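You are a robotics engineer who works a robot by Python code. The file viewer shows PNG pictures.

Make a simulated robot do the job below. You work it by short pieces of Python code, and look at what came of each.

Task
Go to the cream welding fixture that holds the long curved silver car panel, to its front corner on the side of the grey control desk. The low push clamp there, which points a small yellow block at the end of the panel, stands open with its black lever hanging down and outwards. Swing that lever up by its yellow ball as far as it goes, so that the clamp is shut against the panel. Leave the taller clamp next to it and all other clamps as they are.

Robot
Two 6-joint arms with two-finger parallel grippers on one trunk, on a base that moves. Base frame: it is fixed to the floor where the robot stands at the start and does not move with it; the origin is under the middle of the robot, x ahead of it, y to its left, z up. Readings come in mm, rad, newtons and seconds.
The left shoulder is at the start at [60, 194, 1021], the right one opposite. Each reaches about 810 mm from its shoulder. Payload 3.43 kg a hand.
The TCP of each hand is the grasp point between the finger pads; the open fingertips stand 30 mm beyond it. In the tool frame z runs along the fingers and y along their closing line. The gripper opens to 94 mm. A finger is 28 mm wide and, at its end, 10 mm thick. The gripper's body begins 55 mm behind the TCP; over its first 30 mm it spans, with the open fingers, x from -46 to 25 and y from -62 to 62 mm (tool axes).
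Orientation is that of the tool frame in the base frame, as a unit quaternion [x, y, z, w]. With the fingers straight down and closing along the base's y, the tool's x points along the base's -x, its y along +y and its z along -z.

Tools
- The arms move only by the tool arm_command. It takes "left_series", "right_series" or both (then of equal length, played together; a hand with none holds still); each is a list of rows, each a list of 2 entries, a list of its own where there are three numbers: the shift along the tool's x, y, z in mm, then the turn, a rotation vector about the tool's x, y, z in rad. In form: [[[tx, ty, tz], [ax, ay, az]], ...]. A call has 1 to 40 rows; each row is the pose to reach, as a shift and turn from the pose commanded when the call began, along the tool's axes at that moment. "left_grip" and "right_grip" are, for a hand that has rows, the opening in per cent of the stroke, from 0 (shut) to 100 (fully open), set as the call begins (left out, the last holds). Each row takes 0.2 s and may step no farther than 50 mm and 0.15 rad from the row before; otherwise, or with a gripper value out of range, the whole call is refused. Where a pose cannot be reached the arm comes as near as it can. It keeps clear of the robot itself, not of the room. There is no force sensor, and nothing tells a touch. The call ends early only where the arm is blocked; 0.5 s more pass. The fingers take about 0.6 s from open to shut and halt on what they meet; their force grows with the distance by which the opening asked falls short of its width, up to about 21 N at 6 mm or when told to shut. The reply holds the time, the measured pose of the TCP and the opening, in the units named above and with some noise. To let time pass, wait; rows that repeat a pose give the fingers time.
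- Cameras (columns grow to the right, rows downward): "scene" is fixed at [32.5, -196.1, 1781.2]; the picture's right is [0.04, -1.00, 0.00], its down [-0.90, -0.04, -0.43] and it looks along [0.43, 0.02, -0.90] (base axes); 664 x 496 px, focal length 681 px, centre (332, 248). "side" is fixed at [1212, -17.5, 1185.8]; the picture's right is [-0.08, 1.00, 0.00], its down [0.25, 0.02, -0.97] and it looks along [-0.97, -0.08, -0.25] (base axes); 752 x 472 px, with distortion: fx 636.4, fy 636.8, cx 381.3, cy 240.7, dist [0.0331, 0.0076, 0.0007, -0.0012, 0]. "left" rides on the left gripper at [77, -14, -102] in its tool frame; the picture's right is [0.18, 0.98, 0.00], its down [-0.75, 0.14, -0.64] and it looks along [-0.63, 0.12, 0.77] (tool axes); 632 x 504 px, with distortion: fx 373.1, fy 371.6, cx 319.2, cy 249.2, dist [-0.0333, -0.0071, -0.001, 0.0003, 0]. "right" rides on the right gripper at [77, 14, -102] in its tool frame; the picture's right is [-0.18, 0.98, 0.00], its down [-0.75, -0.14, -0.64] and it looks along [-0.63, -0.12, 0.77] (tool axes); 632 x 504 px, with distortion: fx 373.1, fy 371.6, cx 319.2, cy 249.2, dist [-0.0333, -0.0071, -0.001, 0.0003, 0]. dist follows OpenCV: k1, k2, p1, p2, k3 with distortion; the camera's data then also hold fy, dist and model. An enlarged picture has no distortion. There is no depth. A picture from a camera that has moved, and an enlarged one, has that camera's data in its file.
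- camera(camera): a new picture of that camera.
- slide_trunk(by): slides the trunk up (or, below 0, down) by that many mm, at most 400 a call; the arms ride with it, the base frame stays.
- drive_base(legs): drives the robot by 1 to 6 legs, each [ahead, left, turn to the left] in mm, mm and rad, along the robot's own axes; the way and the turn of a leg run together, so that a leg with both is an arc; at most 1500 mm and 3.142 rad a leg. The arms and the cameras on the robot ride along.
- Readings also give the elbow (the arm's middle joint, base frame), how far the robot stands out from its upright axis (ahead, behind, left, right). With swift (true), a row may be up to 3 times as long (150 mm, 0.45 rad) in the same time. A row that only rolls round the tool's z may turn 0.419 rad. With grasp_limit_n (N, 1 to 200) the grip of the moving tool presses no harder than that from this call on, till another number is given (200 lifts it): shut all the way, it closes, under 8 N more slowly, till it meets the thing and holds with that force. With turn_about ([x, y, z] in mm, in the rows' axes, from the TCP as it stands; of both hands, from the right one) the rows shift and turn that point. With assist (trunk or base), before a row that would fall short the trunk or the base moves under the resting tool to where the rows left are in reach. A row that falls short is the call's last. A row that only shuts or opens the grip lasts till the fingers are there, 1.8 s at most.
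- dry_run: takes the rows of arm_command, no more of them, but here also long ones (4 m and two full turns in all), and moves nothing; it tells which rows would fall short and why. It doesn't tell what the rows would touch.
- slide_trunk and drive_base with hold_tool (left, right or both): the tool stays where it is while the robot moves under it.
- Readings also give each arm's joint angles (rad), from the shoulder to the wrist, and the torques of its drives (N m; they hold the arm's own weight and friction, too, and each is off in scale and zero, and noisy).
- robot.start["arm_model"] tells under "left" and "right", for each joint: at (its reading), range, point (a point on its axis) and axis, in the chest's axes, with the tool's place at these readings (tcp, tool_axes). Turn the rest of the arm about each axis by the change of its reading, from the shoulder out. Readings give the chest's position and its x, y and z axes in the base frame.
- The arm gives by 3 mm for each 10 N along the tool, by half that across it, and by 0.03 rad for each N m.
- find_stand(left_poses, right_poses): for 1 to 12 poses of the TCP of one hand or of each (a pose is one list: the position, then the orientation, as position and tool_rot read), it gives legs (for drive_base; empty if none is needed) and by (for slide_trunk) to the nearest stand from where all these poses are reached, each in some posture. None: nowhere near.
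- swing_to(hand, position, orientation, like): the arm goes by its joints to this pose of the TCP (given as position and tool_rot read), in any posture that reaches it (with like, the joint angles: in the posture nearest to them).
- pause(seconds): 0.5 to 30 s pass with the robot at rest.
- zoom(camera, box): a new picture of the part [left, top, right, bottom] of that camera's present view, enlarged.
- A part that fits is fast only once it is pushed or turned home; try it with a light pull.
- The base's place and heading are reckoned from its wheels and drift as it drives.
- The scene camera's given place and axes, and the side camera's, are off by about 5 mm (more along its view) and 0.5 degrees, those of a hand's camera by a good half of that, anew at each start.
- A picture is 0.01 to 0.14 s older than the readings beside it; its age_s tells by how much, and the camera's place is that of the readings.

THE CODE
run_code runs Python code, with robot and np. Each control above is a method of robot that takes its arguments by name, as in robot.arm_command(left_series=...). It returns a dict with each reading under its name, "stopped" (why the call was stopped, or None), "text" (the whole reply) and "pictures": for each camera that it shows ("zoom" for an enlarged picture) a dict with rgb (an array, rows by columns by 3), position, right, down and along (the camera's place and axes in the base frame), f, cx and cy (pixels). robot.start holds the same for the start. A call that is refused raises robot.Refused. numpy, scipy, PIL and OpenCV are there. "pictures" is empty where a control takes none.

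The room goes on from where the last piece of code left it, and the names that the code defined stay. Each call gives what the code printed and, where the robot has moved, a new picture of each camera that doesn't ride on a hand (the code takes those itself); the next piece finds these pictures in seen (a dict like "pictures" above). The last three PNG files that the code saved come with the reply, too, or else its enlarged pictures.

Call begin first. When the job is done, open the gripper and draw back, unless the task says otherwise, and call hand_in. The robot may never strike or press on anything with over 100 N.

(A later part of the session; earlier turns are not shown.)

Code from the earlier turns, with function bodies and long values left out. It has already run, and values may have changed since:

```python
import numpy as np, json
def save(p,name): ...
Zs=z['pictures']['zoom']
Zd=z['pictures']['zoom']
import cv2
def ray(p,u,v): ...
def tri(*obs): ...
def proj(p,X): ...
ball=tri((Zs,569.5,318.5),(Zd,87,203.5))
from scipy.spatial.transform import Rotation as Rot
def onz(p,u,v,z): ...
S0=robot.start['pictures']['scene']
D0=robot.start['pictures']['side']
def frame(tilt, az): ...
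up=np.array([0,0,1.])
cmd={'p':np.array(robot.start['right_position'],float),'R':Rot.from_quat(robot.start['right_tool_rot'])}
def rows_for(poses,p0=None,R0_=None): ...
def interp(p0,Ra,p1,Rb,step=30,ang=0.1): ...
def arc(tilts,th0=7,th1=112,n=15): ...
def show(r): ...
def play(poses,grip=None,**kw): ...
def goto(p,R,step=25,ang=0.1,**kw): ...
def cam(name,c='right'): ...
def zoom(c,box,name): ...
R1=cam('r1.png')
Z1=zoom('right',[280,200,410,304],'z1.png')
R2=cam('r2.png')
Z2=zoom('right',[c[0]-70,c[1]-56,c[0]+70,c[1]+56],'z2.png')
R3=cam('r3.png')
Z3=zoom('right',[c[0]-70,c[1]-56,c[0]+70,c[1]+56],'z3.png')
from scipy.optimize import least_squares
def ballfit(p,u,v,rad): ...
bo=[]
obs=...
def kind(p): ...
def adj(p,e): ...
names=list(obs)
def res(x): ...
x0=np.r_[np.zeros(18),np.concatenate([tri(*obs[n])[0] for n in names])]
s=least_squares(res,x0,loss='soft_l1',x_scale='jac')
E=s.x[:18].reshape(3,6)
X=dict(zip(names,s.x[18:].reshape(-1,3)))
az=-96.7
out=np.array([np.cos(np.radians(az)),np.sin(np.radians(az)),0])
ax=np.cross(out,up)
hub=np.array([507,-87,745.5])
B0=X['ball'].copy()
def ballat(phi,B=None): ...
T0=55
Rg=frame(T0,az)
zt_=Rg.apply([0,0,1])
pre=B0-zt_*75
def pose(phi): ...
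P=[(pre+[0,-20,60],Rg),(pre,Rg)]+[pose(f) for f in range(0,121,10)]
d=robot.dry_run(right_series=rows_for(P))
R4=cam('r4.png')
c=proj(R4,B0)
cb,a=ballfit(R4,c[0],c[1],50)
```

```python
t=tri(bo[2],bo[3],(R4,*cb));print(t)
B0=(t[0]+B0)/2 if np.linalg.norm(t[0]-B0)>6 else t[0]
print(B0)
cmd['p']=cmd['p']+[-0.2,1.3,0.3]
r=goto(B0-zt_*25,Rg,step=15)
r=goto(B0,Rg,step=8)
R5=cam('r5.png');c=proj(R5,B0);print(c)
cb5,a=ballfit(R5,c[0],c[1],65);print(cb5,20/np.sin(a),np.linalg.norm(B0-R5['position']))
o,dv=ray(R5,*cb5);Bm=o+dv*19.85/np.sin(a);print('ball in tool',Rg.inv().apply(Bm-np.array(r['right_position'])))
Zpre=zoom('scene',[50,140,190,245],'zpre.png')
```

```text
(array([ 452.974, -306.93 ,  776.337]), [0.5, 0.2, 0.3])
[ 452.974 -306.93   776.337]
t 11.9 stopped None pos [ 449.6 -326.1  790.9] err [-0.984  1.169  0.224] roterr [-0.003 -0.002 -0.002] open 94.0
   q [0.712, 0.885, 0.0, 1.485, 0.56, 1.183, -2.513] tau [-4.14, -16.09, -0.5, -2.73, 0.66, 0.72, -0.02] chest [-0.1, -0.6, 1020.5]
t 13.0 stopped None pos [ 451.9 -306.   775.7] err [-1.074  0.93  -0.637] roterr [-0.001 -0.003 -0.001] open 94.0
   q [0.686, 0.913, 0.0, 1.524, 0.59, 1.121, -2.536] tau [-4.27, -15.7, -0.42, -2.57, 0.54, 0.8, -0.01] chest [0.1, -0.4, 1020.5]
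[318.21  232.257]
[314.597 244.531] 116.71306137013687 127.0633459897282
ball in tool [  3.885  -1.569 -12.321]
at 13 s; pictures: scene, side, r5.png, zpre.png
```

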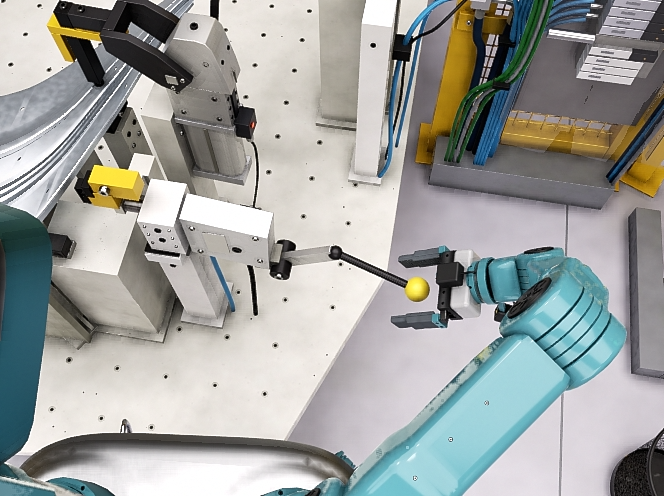

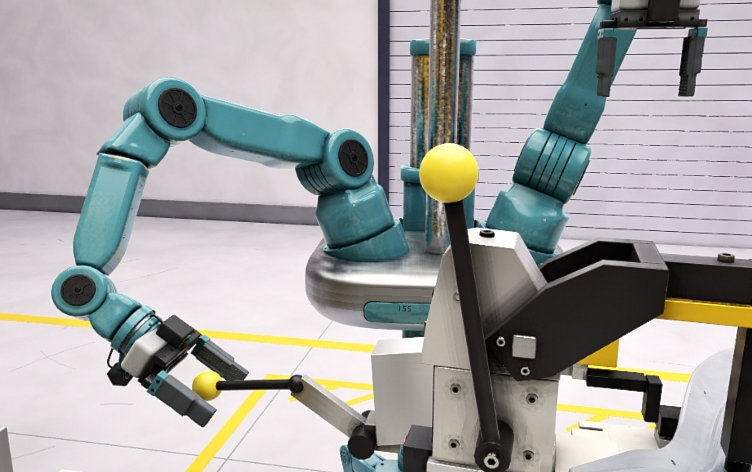

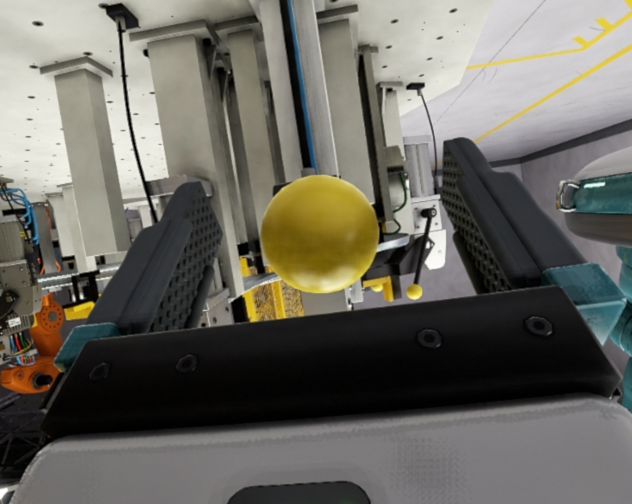

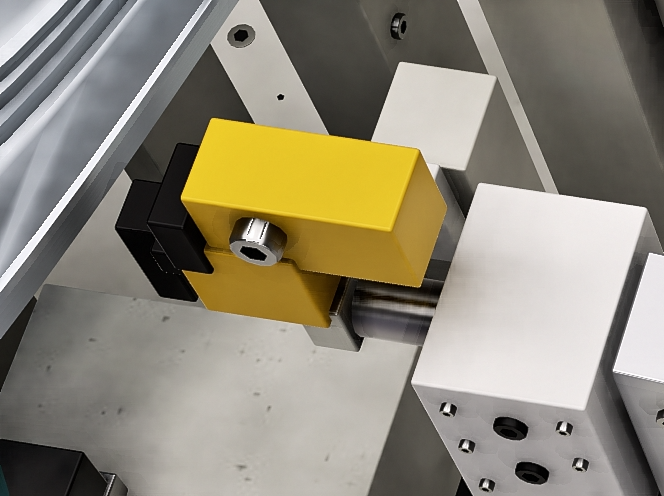

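```python
r=play([(cmd['p'],cmd['R'])]*2,grip=0)
r=play([(cmd['p'],cmd['R'])])
log=[]
def rec(r,phi):
    p=np.array(r['right_position']);e=p-cmd['p'];v=cmd['p']-hub;v-=ax*(v@ax);v/=np.linalg.norm(v);tg=np.cross(ax,v)
    print('   phi',phi,'radial %.1f tang %.1f lat %.1f'%(e@v,e@tg,e@ax));log.append((phi,r));return e@v,e@tg,e@ax
rec(r,0)
if 33<r['right_opening']<44:
    r=play([pose(f) for f in (2,4,6,9,12)]);rec(r,12)
R6=cam('r6.png')
Z=zoom('scene',[50,140,190,245],'zb.png')
```

```text
t 14.2 stopped None pos [ 453.  -307.4  776.5] err [ 0.026 -0.47   0.163] roterr [ 0.     0.001 -0.002] open 40.1
   q [0.684, 0.915, 0.0, 1.518, 0.588, 1.121, -2.534] tau [-4.4, -15.76, -0.5, -2.19, 0.28, 1.65, 0.06] chest [0.4, -0.5, 1020.5]
t 14.5 stopped None pos [ 453.  -307.4  776.5] err [ 0.026 -0.47   0.163] roterr [ 0.     0.001 -0.002] open 40.1
   q [0.684, 0.915, 0.0, 1.518, 0.588, 1.121, -2.534] tau [-4.27, -16.28, -0.25, -1.86, 0.33, 1.49, 0.02] chest [0.4, -0.5, 1020.5]
   phi 0 radial 0.5 tang 0.1 lat -0.1
t 16.0 stopped None pos [ 455.4 -296.3  822.8] err [ 1.105 -0.615  0.413] roterr [0.002 0.001 0.001] open 39.8
   q [0.569, 0.703, 0.0, 1.695, 0.471, 0.946, -2.354] tau [-5.36, -14.68, -0.49, -0.71, 0.27, 1.56, -0.13] chest [0.4, -0.9, 1020.5]
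   phi 12 radial 0.6 tang 0.2 lat -1.2
at 16 s; pictures: scene, side, r6.png, zb.png
```

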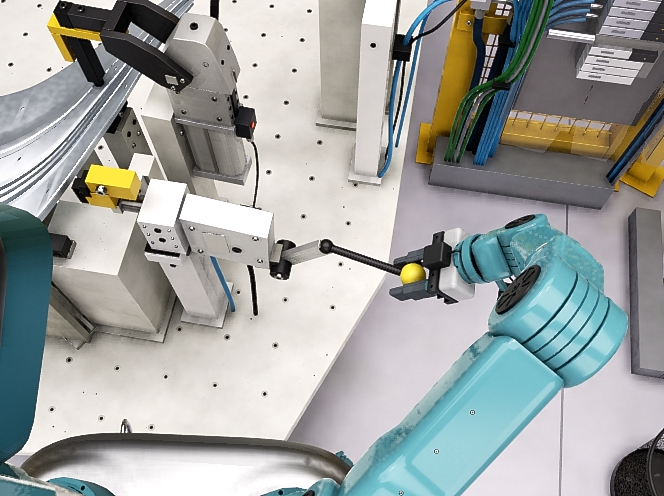

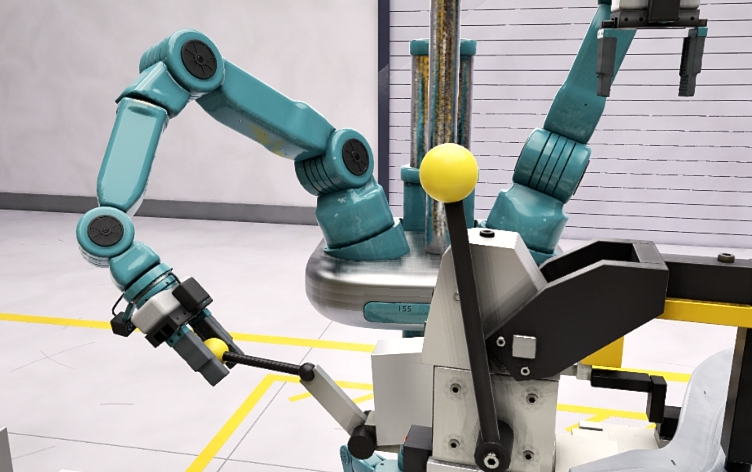

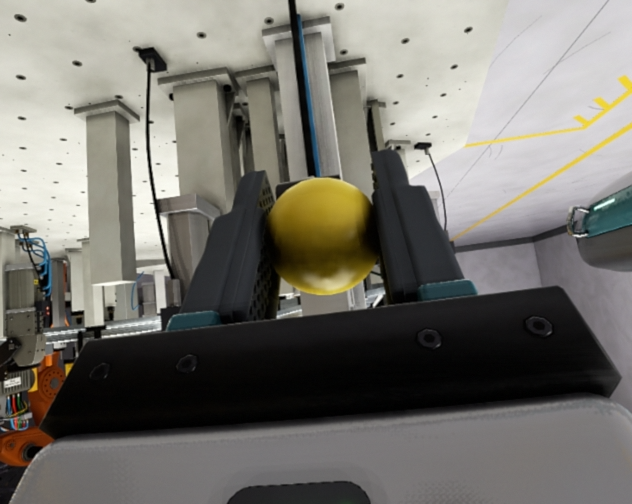

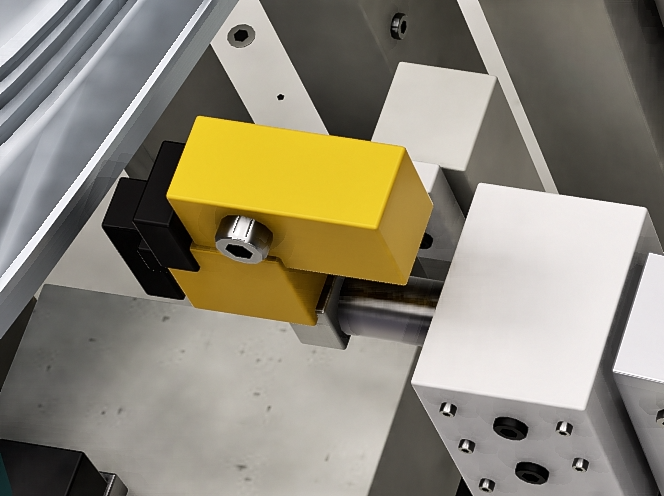

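```python
def ballhand(p):
    im=cv2.GaussianBlur(p['rgb'],(3,3),0).astype(float)
    m=((im[...,0]+im[...,1])/2-im[...,2]>35)
    col=m[120:310,312:332].mean(1)>0.6
    ys=np.where(col)[0]+120
    return (int(ys.min()),int(ys.max())) if len(ys) else None
print(ballhand(R5),ballhand(R6))
phi=12
def advance(to,step=6,lim=3.0):
    global phi
    while phi<to-1e-6:
        n=min(to,phi+step)
        r=play([pose((phi+n)/2),pose(n)]);phi=n
        e=rec(r,phi);p=cam('rh.png');bh=ballhand(p);print('   ball',bh)
        if r['stopped'] or max(abs(x) for x in e)>lim or bh is None or abs(bh[0]-178)>8 or r['right_opening']<36: print('halt');break
advance(42)
Z=zoom('scene',[50,140,190,245],'zb.png')
Z=zoom('side',[220,250,460,472],'zd.png')
```

```text
(175, 293) (178, 295)
t 16.7 stopped None pos [ 456.7 -286.3  843.1] err [ 1.331  0.242 -1.173] roterr [0.005 0.001 0.004] open 39.8
   q [0.496, 0.616, 0.0, 1.759, 0.382, 0.876, -2.222] tau [-5.52, -13.24, -0.51, -1.11, 0.68, 1.65, 0.05] chest [0.2, -0.9, 1020.5]
   phi 18 radial -0.9 tang -0.9 lat -1.3
   ball (178, 295)
t 17.6 stopped None pos [ 458.1 -275.8  864.7] err [ 1.396 -0.623 -0.377] roterr [ 0.003 -0.001 -0.   ] open 39.7
   q [0.414, 0.545, 0.0, 1.805, 0.271, 0.829, -2.063] tau [-5.35, -13.68, -0.58, -0.97, 0.62, 1.53, 0.07] chest [0.4, -0.9, 1020.5]
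   phi 24 radial 0.2 tang -0.6 lat -1.5
   ball (178, 295)
t 18.6 stopped None pos [ 459.9 -264.   884.2] err [ 1.615 -2.286 -0.371] roterr [ 0.002 -0.005  0.003] open 39.7
   q [0.319, 0.483, 0.0, 1.838, 0.14, 0.801, -1.876] tau [-5.77, -12.4, -0.29, -1.82, 0.56, 1.66, 0.12] chest [0.3, -1.7, 1021.0]
   phi 30 radial 1.4 tang -1.6 lat -1.9
   ball (178, 295)
t 19.4 stopped None pos [ 461.6 -248.4  902.7] err [ 1.504 -2.098  0.159] roterr [ 0.001 -0.001  0.002] open 39.7
   q [0.215, 0.445, 0.0, 1.852, -0.014, 0.801, -1.663] tau [-5.59, -12.59, -0.58, -1.63, 0.91, 1.19, 0.1] chest [0.0, -1.7, 1021.0]
   phi 36 radial 1.5 tang -1.2 lat -1.7
   ball (178, 294)
t 20.2 stopped None pos [ 463.5 -231.4  918.1] err [ 1.384 -2.292 -0.691] roterr [ 0.004 -0.001  0.002] open 39.7
   q [0.108, 0.426, 0.0, 1.852, -0.162, 0.829, -1.457] tau [-4.98, -11.72, -0.34, -2.0, 0.57, 1.06, -0.2] chest [0.5, 0.3, 1021.0]
   phi 42 radial 0.8 tang -2.1 lat -1.6
   ball (178, 294)
at 20 s; pictures: scene, side, rh.png, zb.png, zd.png
```

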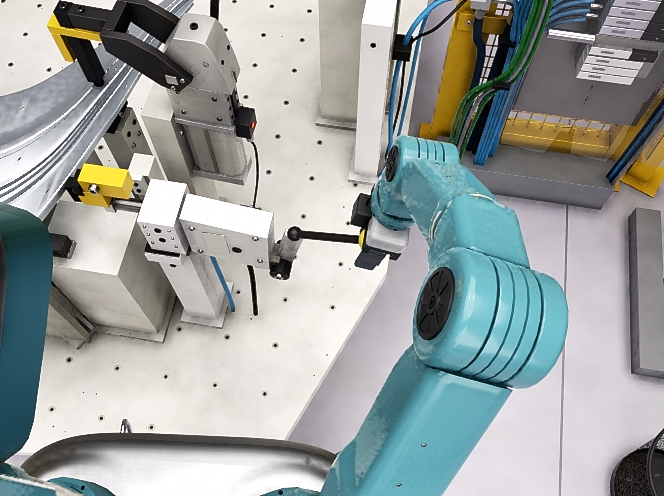

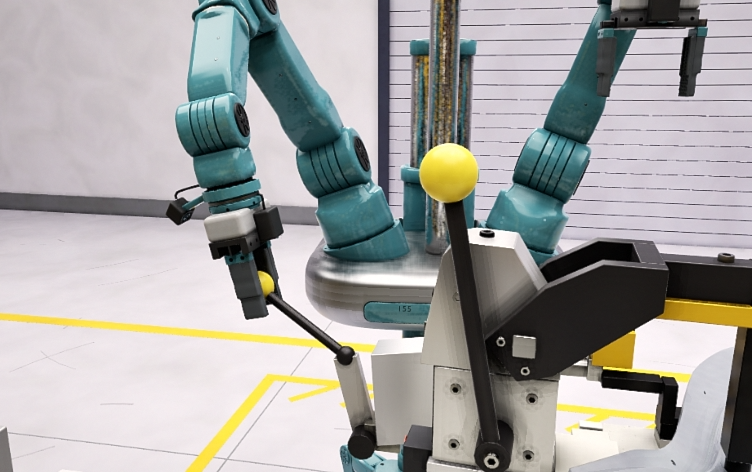

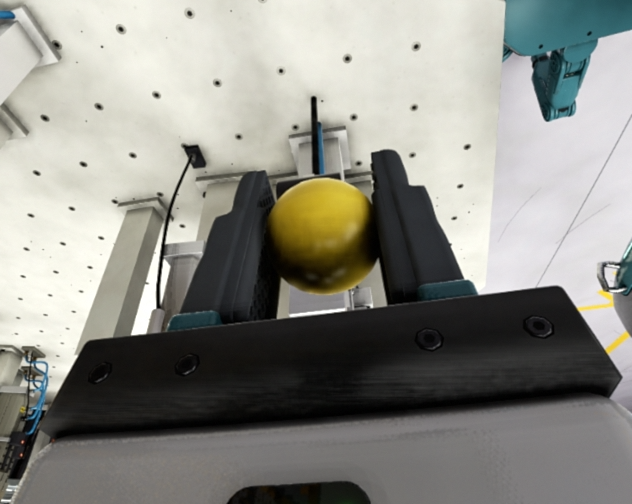

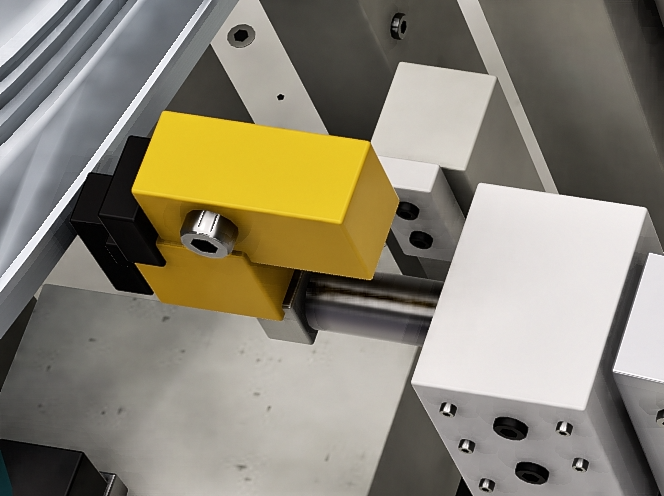

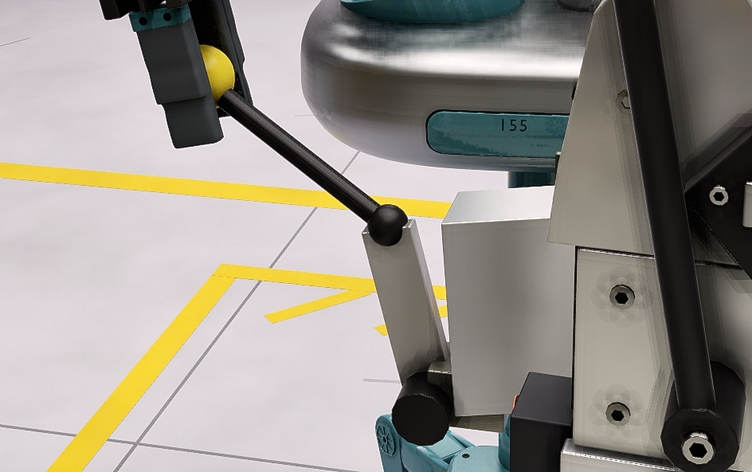

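```python
def pose(phi): return ballat(phi),frame(max(T0-phi,-15),az)
advance(60,step=3,lim=4.0)
Z=zoom('scene',[50,140,190,245],'zb.png')
Z=zoom('side',[220,250,460,472],'zd.png')
```

```text
t 20.9 stopped None pos [ 464.9 -221.9  924.8] err [ 1.703 -1.999 -1.414] roterr [ 0.001 -0.001  0.004] open 39.7
   q [0.054, 0.421, 0.0, 1.848, -0.232, 0.852, -1.358] tau [-5.54, -10.87, -0.32, -2.57, 0.73, 1.47, -0.02] chest [1.9, -0.8, 1021.8]
   phi 45 radial -0.0 tang -2.3 lat -1.9
   ball (178, 294)
t 21.9 stopped None pos [ 467.7 -212.1  933.2] err [ 3.377 -1.779  0.058] roterr [ 0.003 -0.004  0.005] open 39.7
   q [-0.002, 0.424, 0.0, 1.836, -0.293, 0.885, -1.265] tau [-5.45, -10.86, -0.52, -2.74, 0.62, 1.32, 0.05] chest [1.5, -0.7, 1021.8]
   phi 48 radial 0.8 tang -1.1 lat -3.6
   ball (178, 294)
t 22.7 stopped None pos [ 468.4 -199.2  941.1] err [2.911 1.195 1.545] roterr [ 0.002 -0.004  0.005] open 39.4
   q [-0.059, 0.435, 0.0, 1.819, -0.349, 0.923, -1.176] tau [-2.11, -10.5, -0.56, -1.22, -0.25, 1.59, 0.04] chest [-0.1, 0.8, 1020.9]
   phi 51 radial 0.5 tang 2.1 lat -2.8
   ball (178, 293)
t 23.5 stopped None pos [ 468.2 -191.9  945.1] err [ 1.508 -1.752 -0.337] roterr [ 0.003 -0.001 -0.001] open 39.4
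   q [-0.108, 0.445, 0.0, 1.808, -0.408, 0.958, -1.1] tau [-5.95, -10.34, -0.41, -1.86, 1.46, 1.28, -0.12] chest [0.4, 0.3, 1020.7]
   phi 54 radial 0.4 tang -1.5 lat -1.7
   ball (178, 293)
t 24.2 stopped None pos [ 468.2 -191.5  945.4] err [  0.27 -11.89  -5.37] roterr [-0.003 -0.005  0.006] open 39.8
   q [-0.14, 0.464, 0.0, 1.791, -0.452, 1.0, -1.038] tau [-18.84, -12.07, -0.4, -5.05, 5.15, -1.24, -0.04] chest [-0.0, -3.7, 1020.5]
   phi 57 radial 0.2 tang -12.9 lat -1.7
   ball (177, 291)
halt
at 24 s; pictures: scene, side, rh.png, zb.png, zd.png
```

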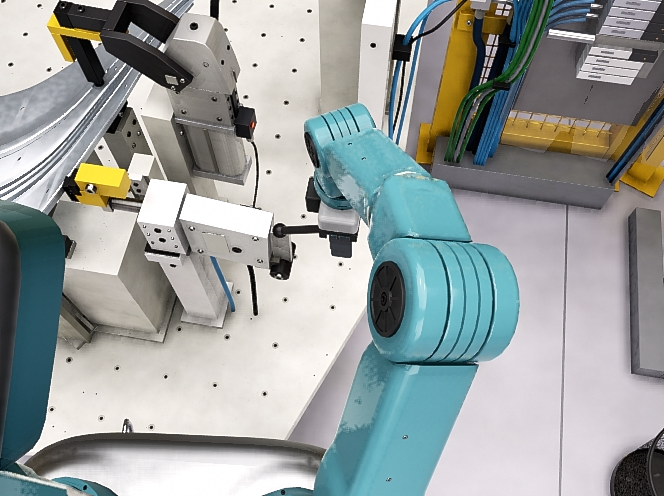

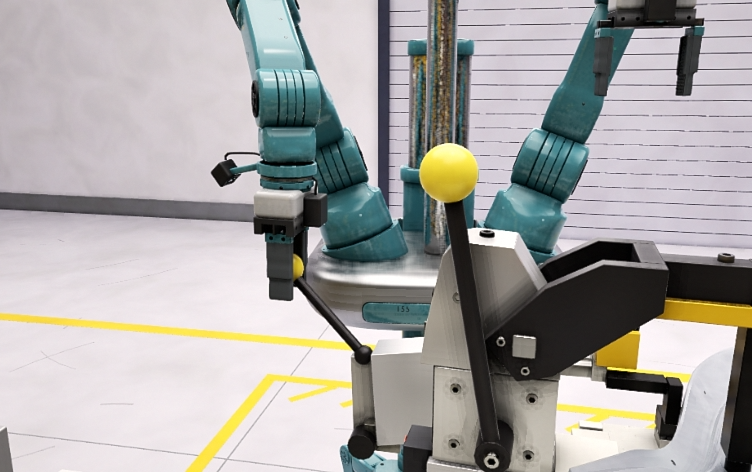

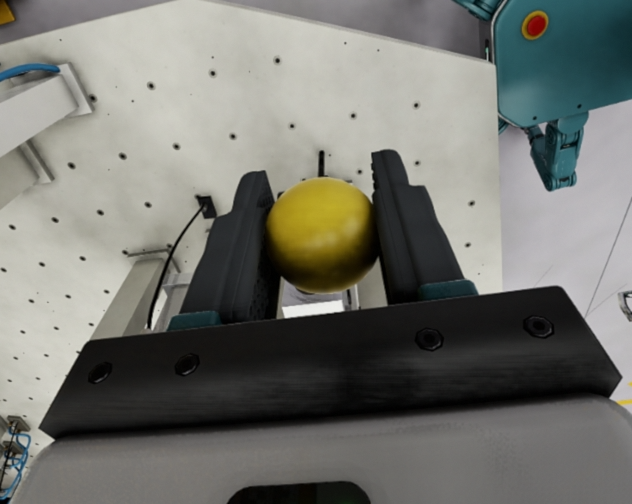

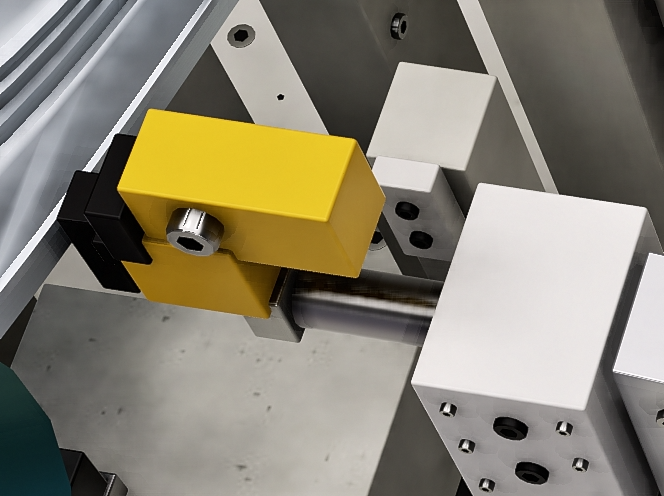

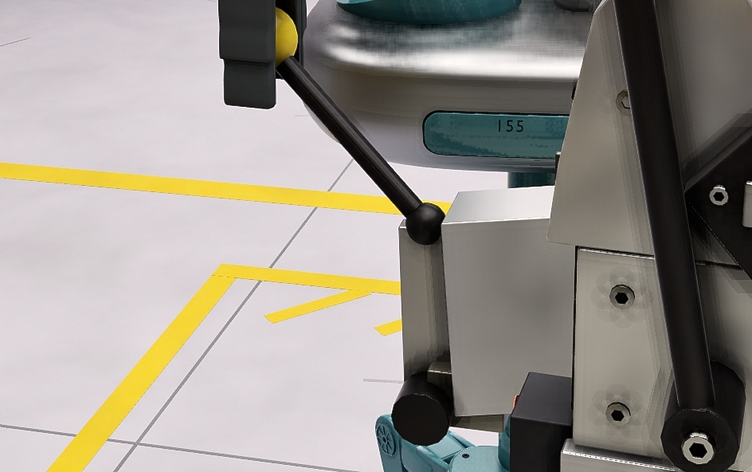

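```python
Zstop=Z
r=play([pose(55.5),pose(54.2)]);phi=54.2;rec(r,phi)
Zs_stop=zoom('scene',[50,140,190,245],'zb.png')
r=play([(cmd['p'],cmd['R'])]*2,grip=100)
p=cam('rh.png')
Z=zoom('side',[220,250,460,472],'zd.png')
```

```text
t 25.0 stopped None pos [ 469.6 -190.8  946.4] err [ 2.826 -1.346  0.591] roterr [-0.002  0.004 -0.001] open 39.8
   q [-0.113, 0.452, 0.0, 1.799, -0.414, 0.972, -1.091] tau [-6.93, -10.01, -0.43, -2.44, 1.59, 0.75, 0.0] chest [1.6, -0.3, 1021.3]
   phi 54.2 radial 1.0 tang -0.6 lat -3.0
t 26.1 stopped None pos [ 466.1 -189.7  946. ] err [-0.674 -0.246  0.191] roterr [-0.001 -0.     0.001] open 93.7
   q [-0.115, 0.443, 0.0, 1.813, -0.41, 0.962, -1.091] tau [-4.47, -10.72, -0.38, -4.69, 0.03, 0.06, -0.01] chest [1.5, -0.3, 1021.1]
at 26 s; pictures: scene, side, zb.png, rh.png, zd.png
```

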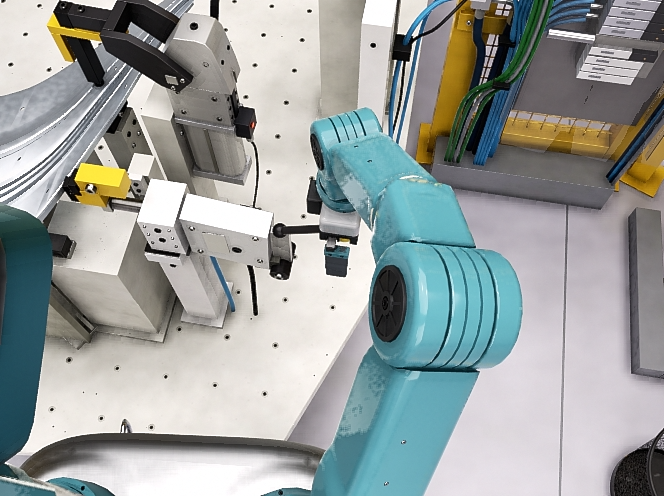

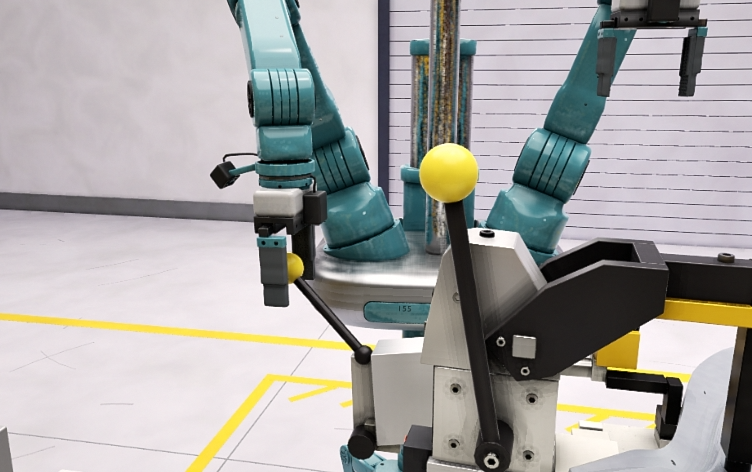

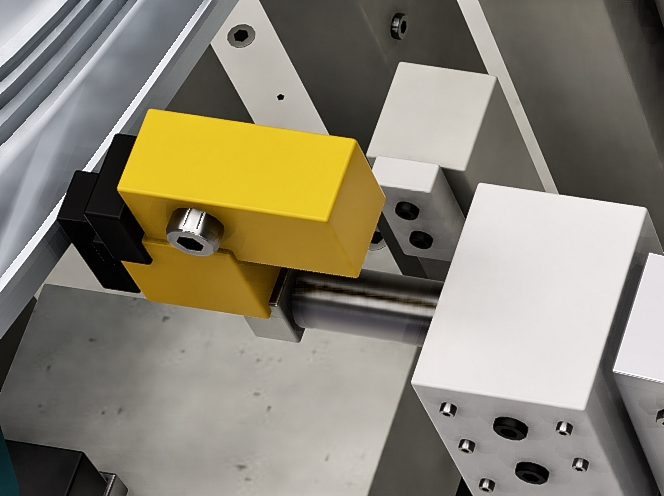

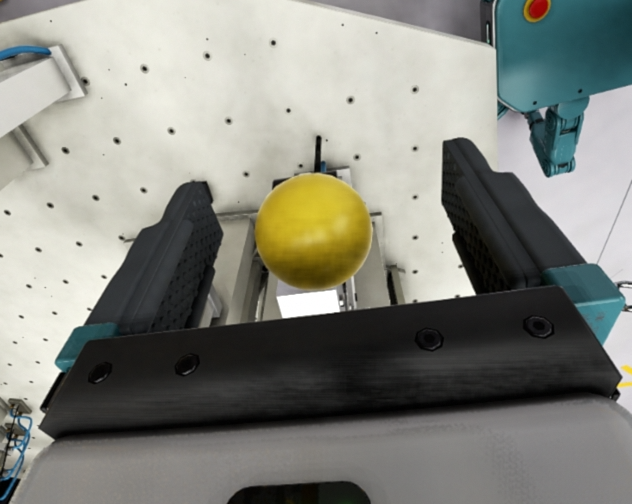

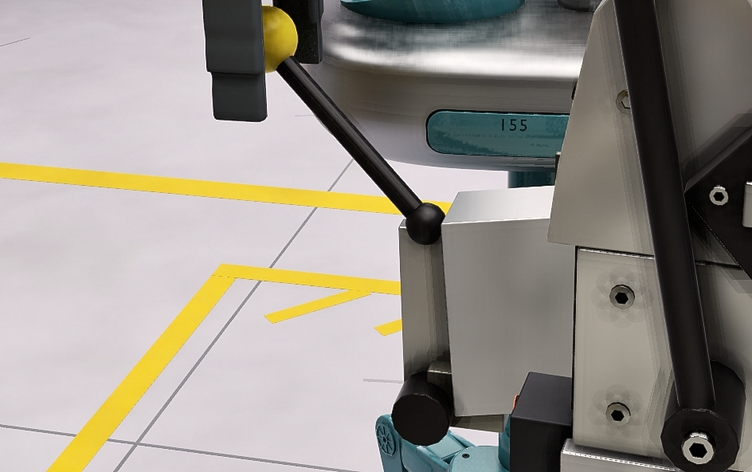

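```python
r=goto(cmd['p']+[0,-5,90],cmd['R'],step=20)
r=goto([400,-400,1100],cmd['R'],step=30)
robot.pause(seconds=4)
Zf=zoom('side',[220,250,460,472],'zd.png')
Zg=zoom('scene',[50,140,190,245],'zb.png')
def shift(a,b,box):
    l,t,r_,bt=box;g=lambda p:cv2.cvtColor(p['rgb'],cv2.COLOR_RGB2GRAY)[t:bt,l:r_].astype(np.float32)
    return cv2.phaseCorrelate(g(a),g(b))
print('rod',shift(Zstop,Zf,(290,60,440,250)),'block',shift(Zs_stop,Zg,(60,100,360,330)))
Zh=zoom('side',[540,300,740,460],'ze.png')
```

```text
t 27.5 stopped None pos [ 466.4 -194.9 1036. ] err [-0.374 -0.446  0.191] roterr [ 0.001 -0.002  0.001] open 93.7
   q [-0.178, 0.342, 0.0, 1.639, -0.349, 1.239, -1.148] tau [-4.03, -9.78, -0.22, -5.06, 0.1, 0.11, -0.01] chest [1.1, -0.1, 1021.1]
t 29.7 stopped None pos [ 398.3 -398.3 1100.3] err [-1.7  1.7  0.3] roterr [ 0.001 -0.002  0.001] open 93.7
   q [0.281, 0.108, 0.0, 1.497, -0.321, 1.443, -1.71] tau [-3.21, -9.07, -0.43, -5.27, -0.08, 0.05, 0.08] chest [-0.7, 0.3, 1021.5]
rod ((-0.08019428223231273, -0.12131173768950987), 0.7960154729419284) block ((-0.003335974994939761, -0.0038666224065480037), 0.9873408395184411)
at 34 s; pictures: scene, side, zd.png, zb.png, ze.png
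```

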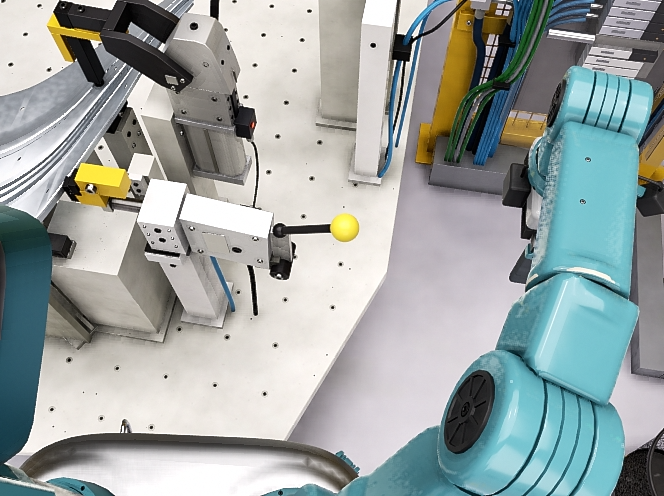

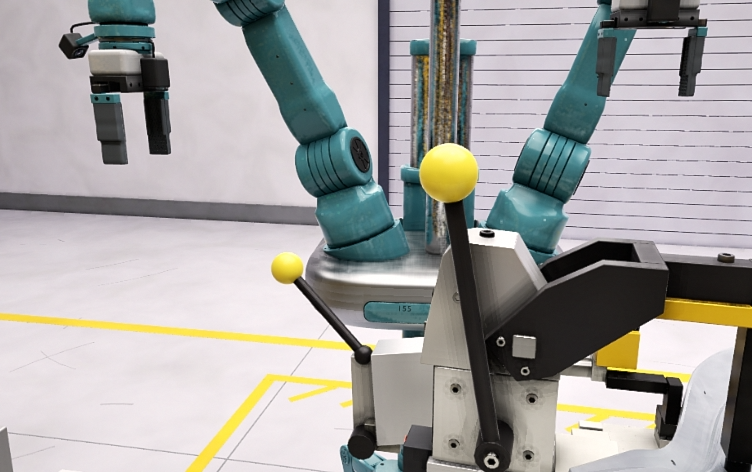

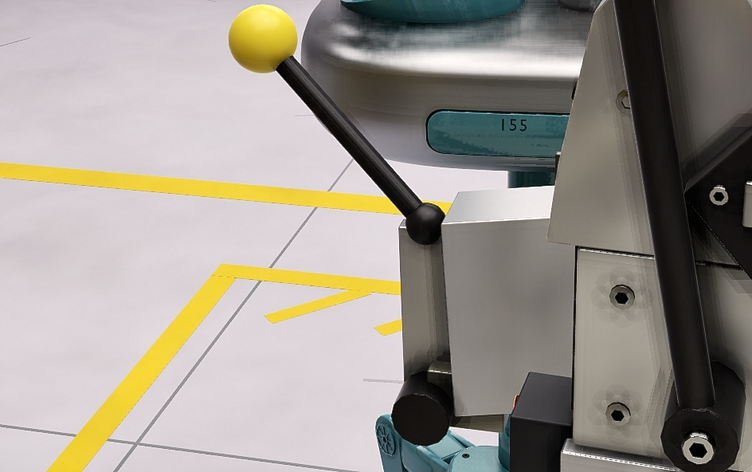

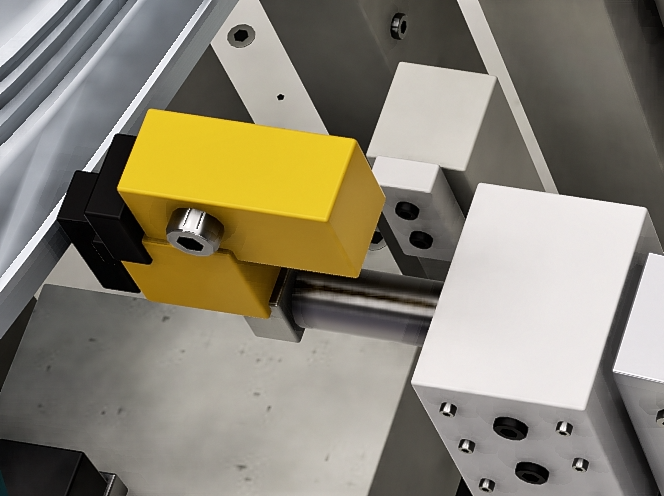

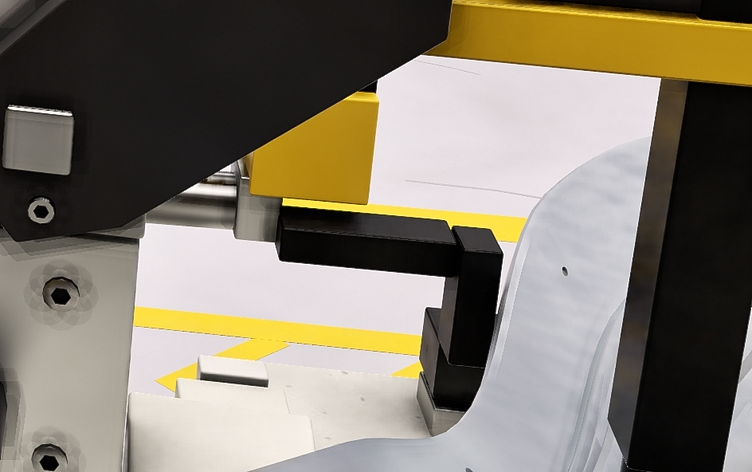

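Request:
hand_in()

```text
Handed in.
```

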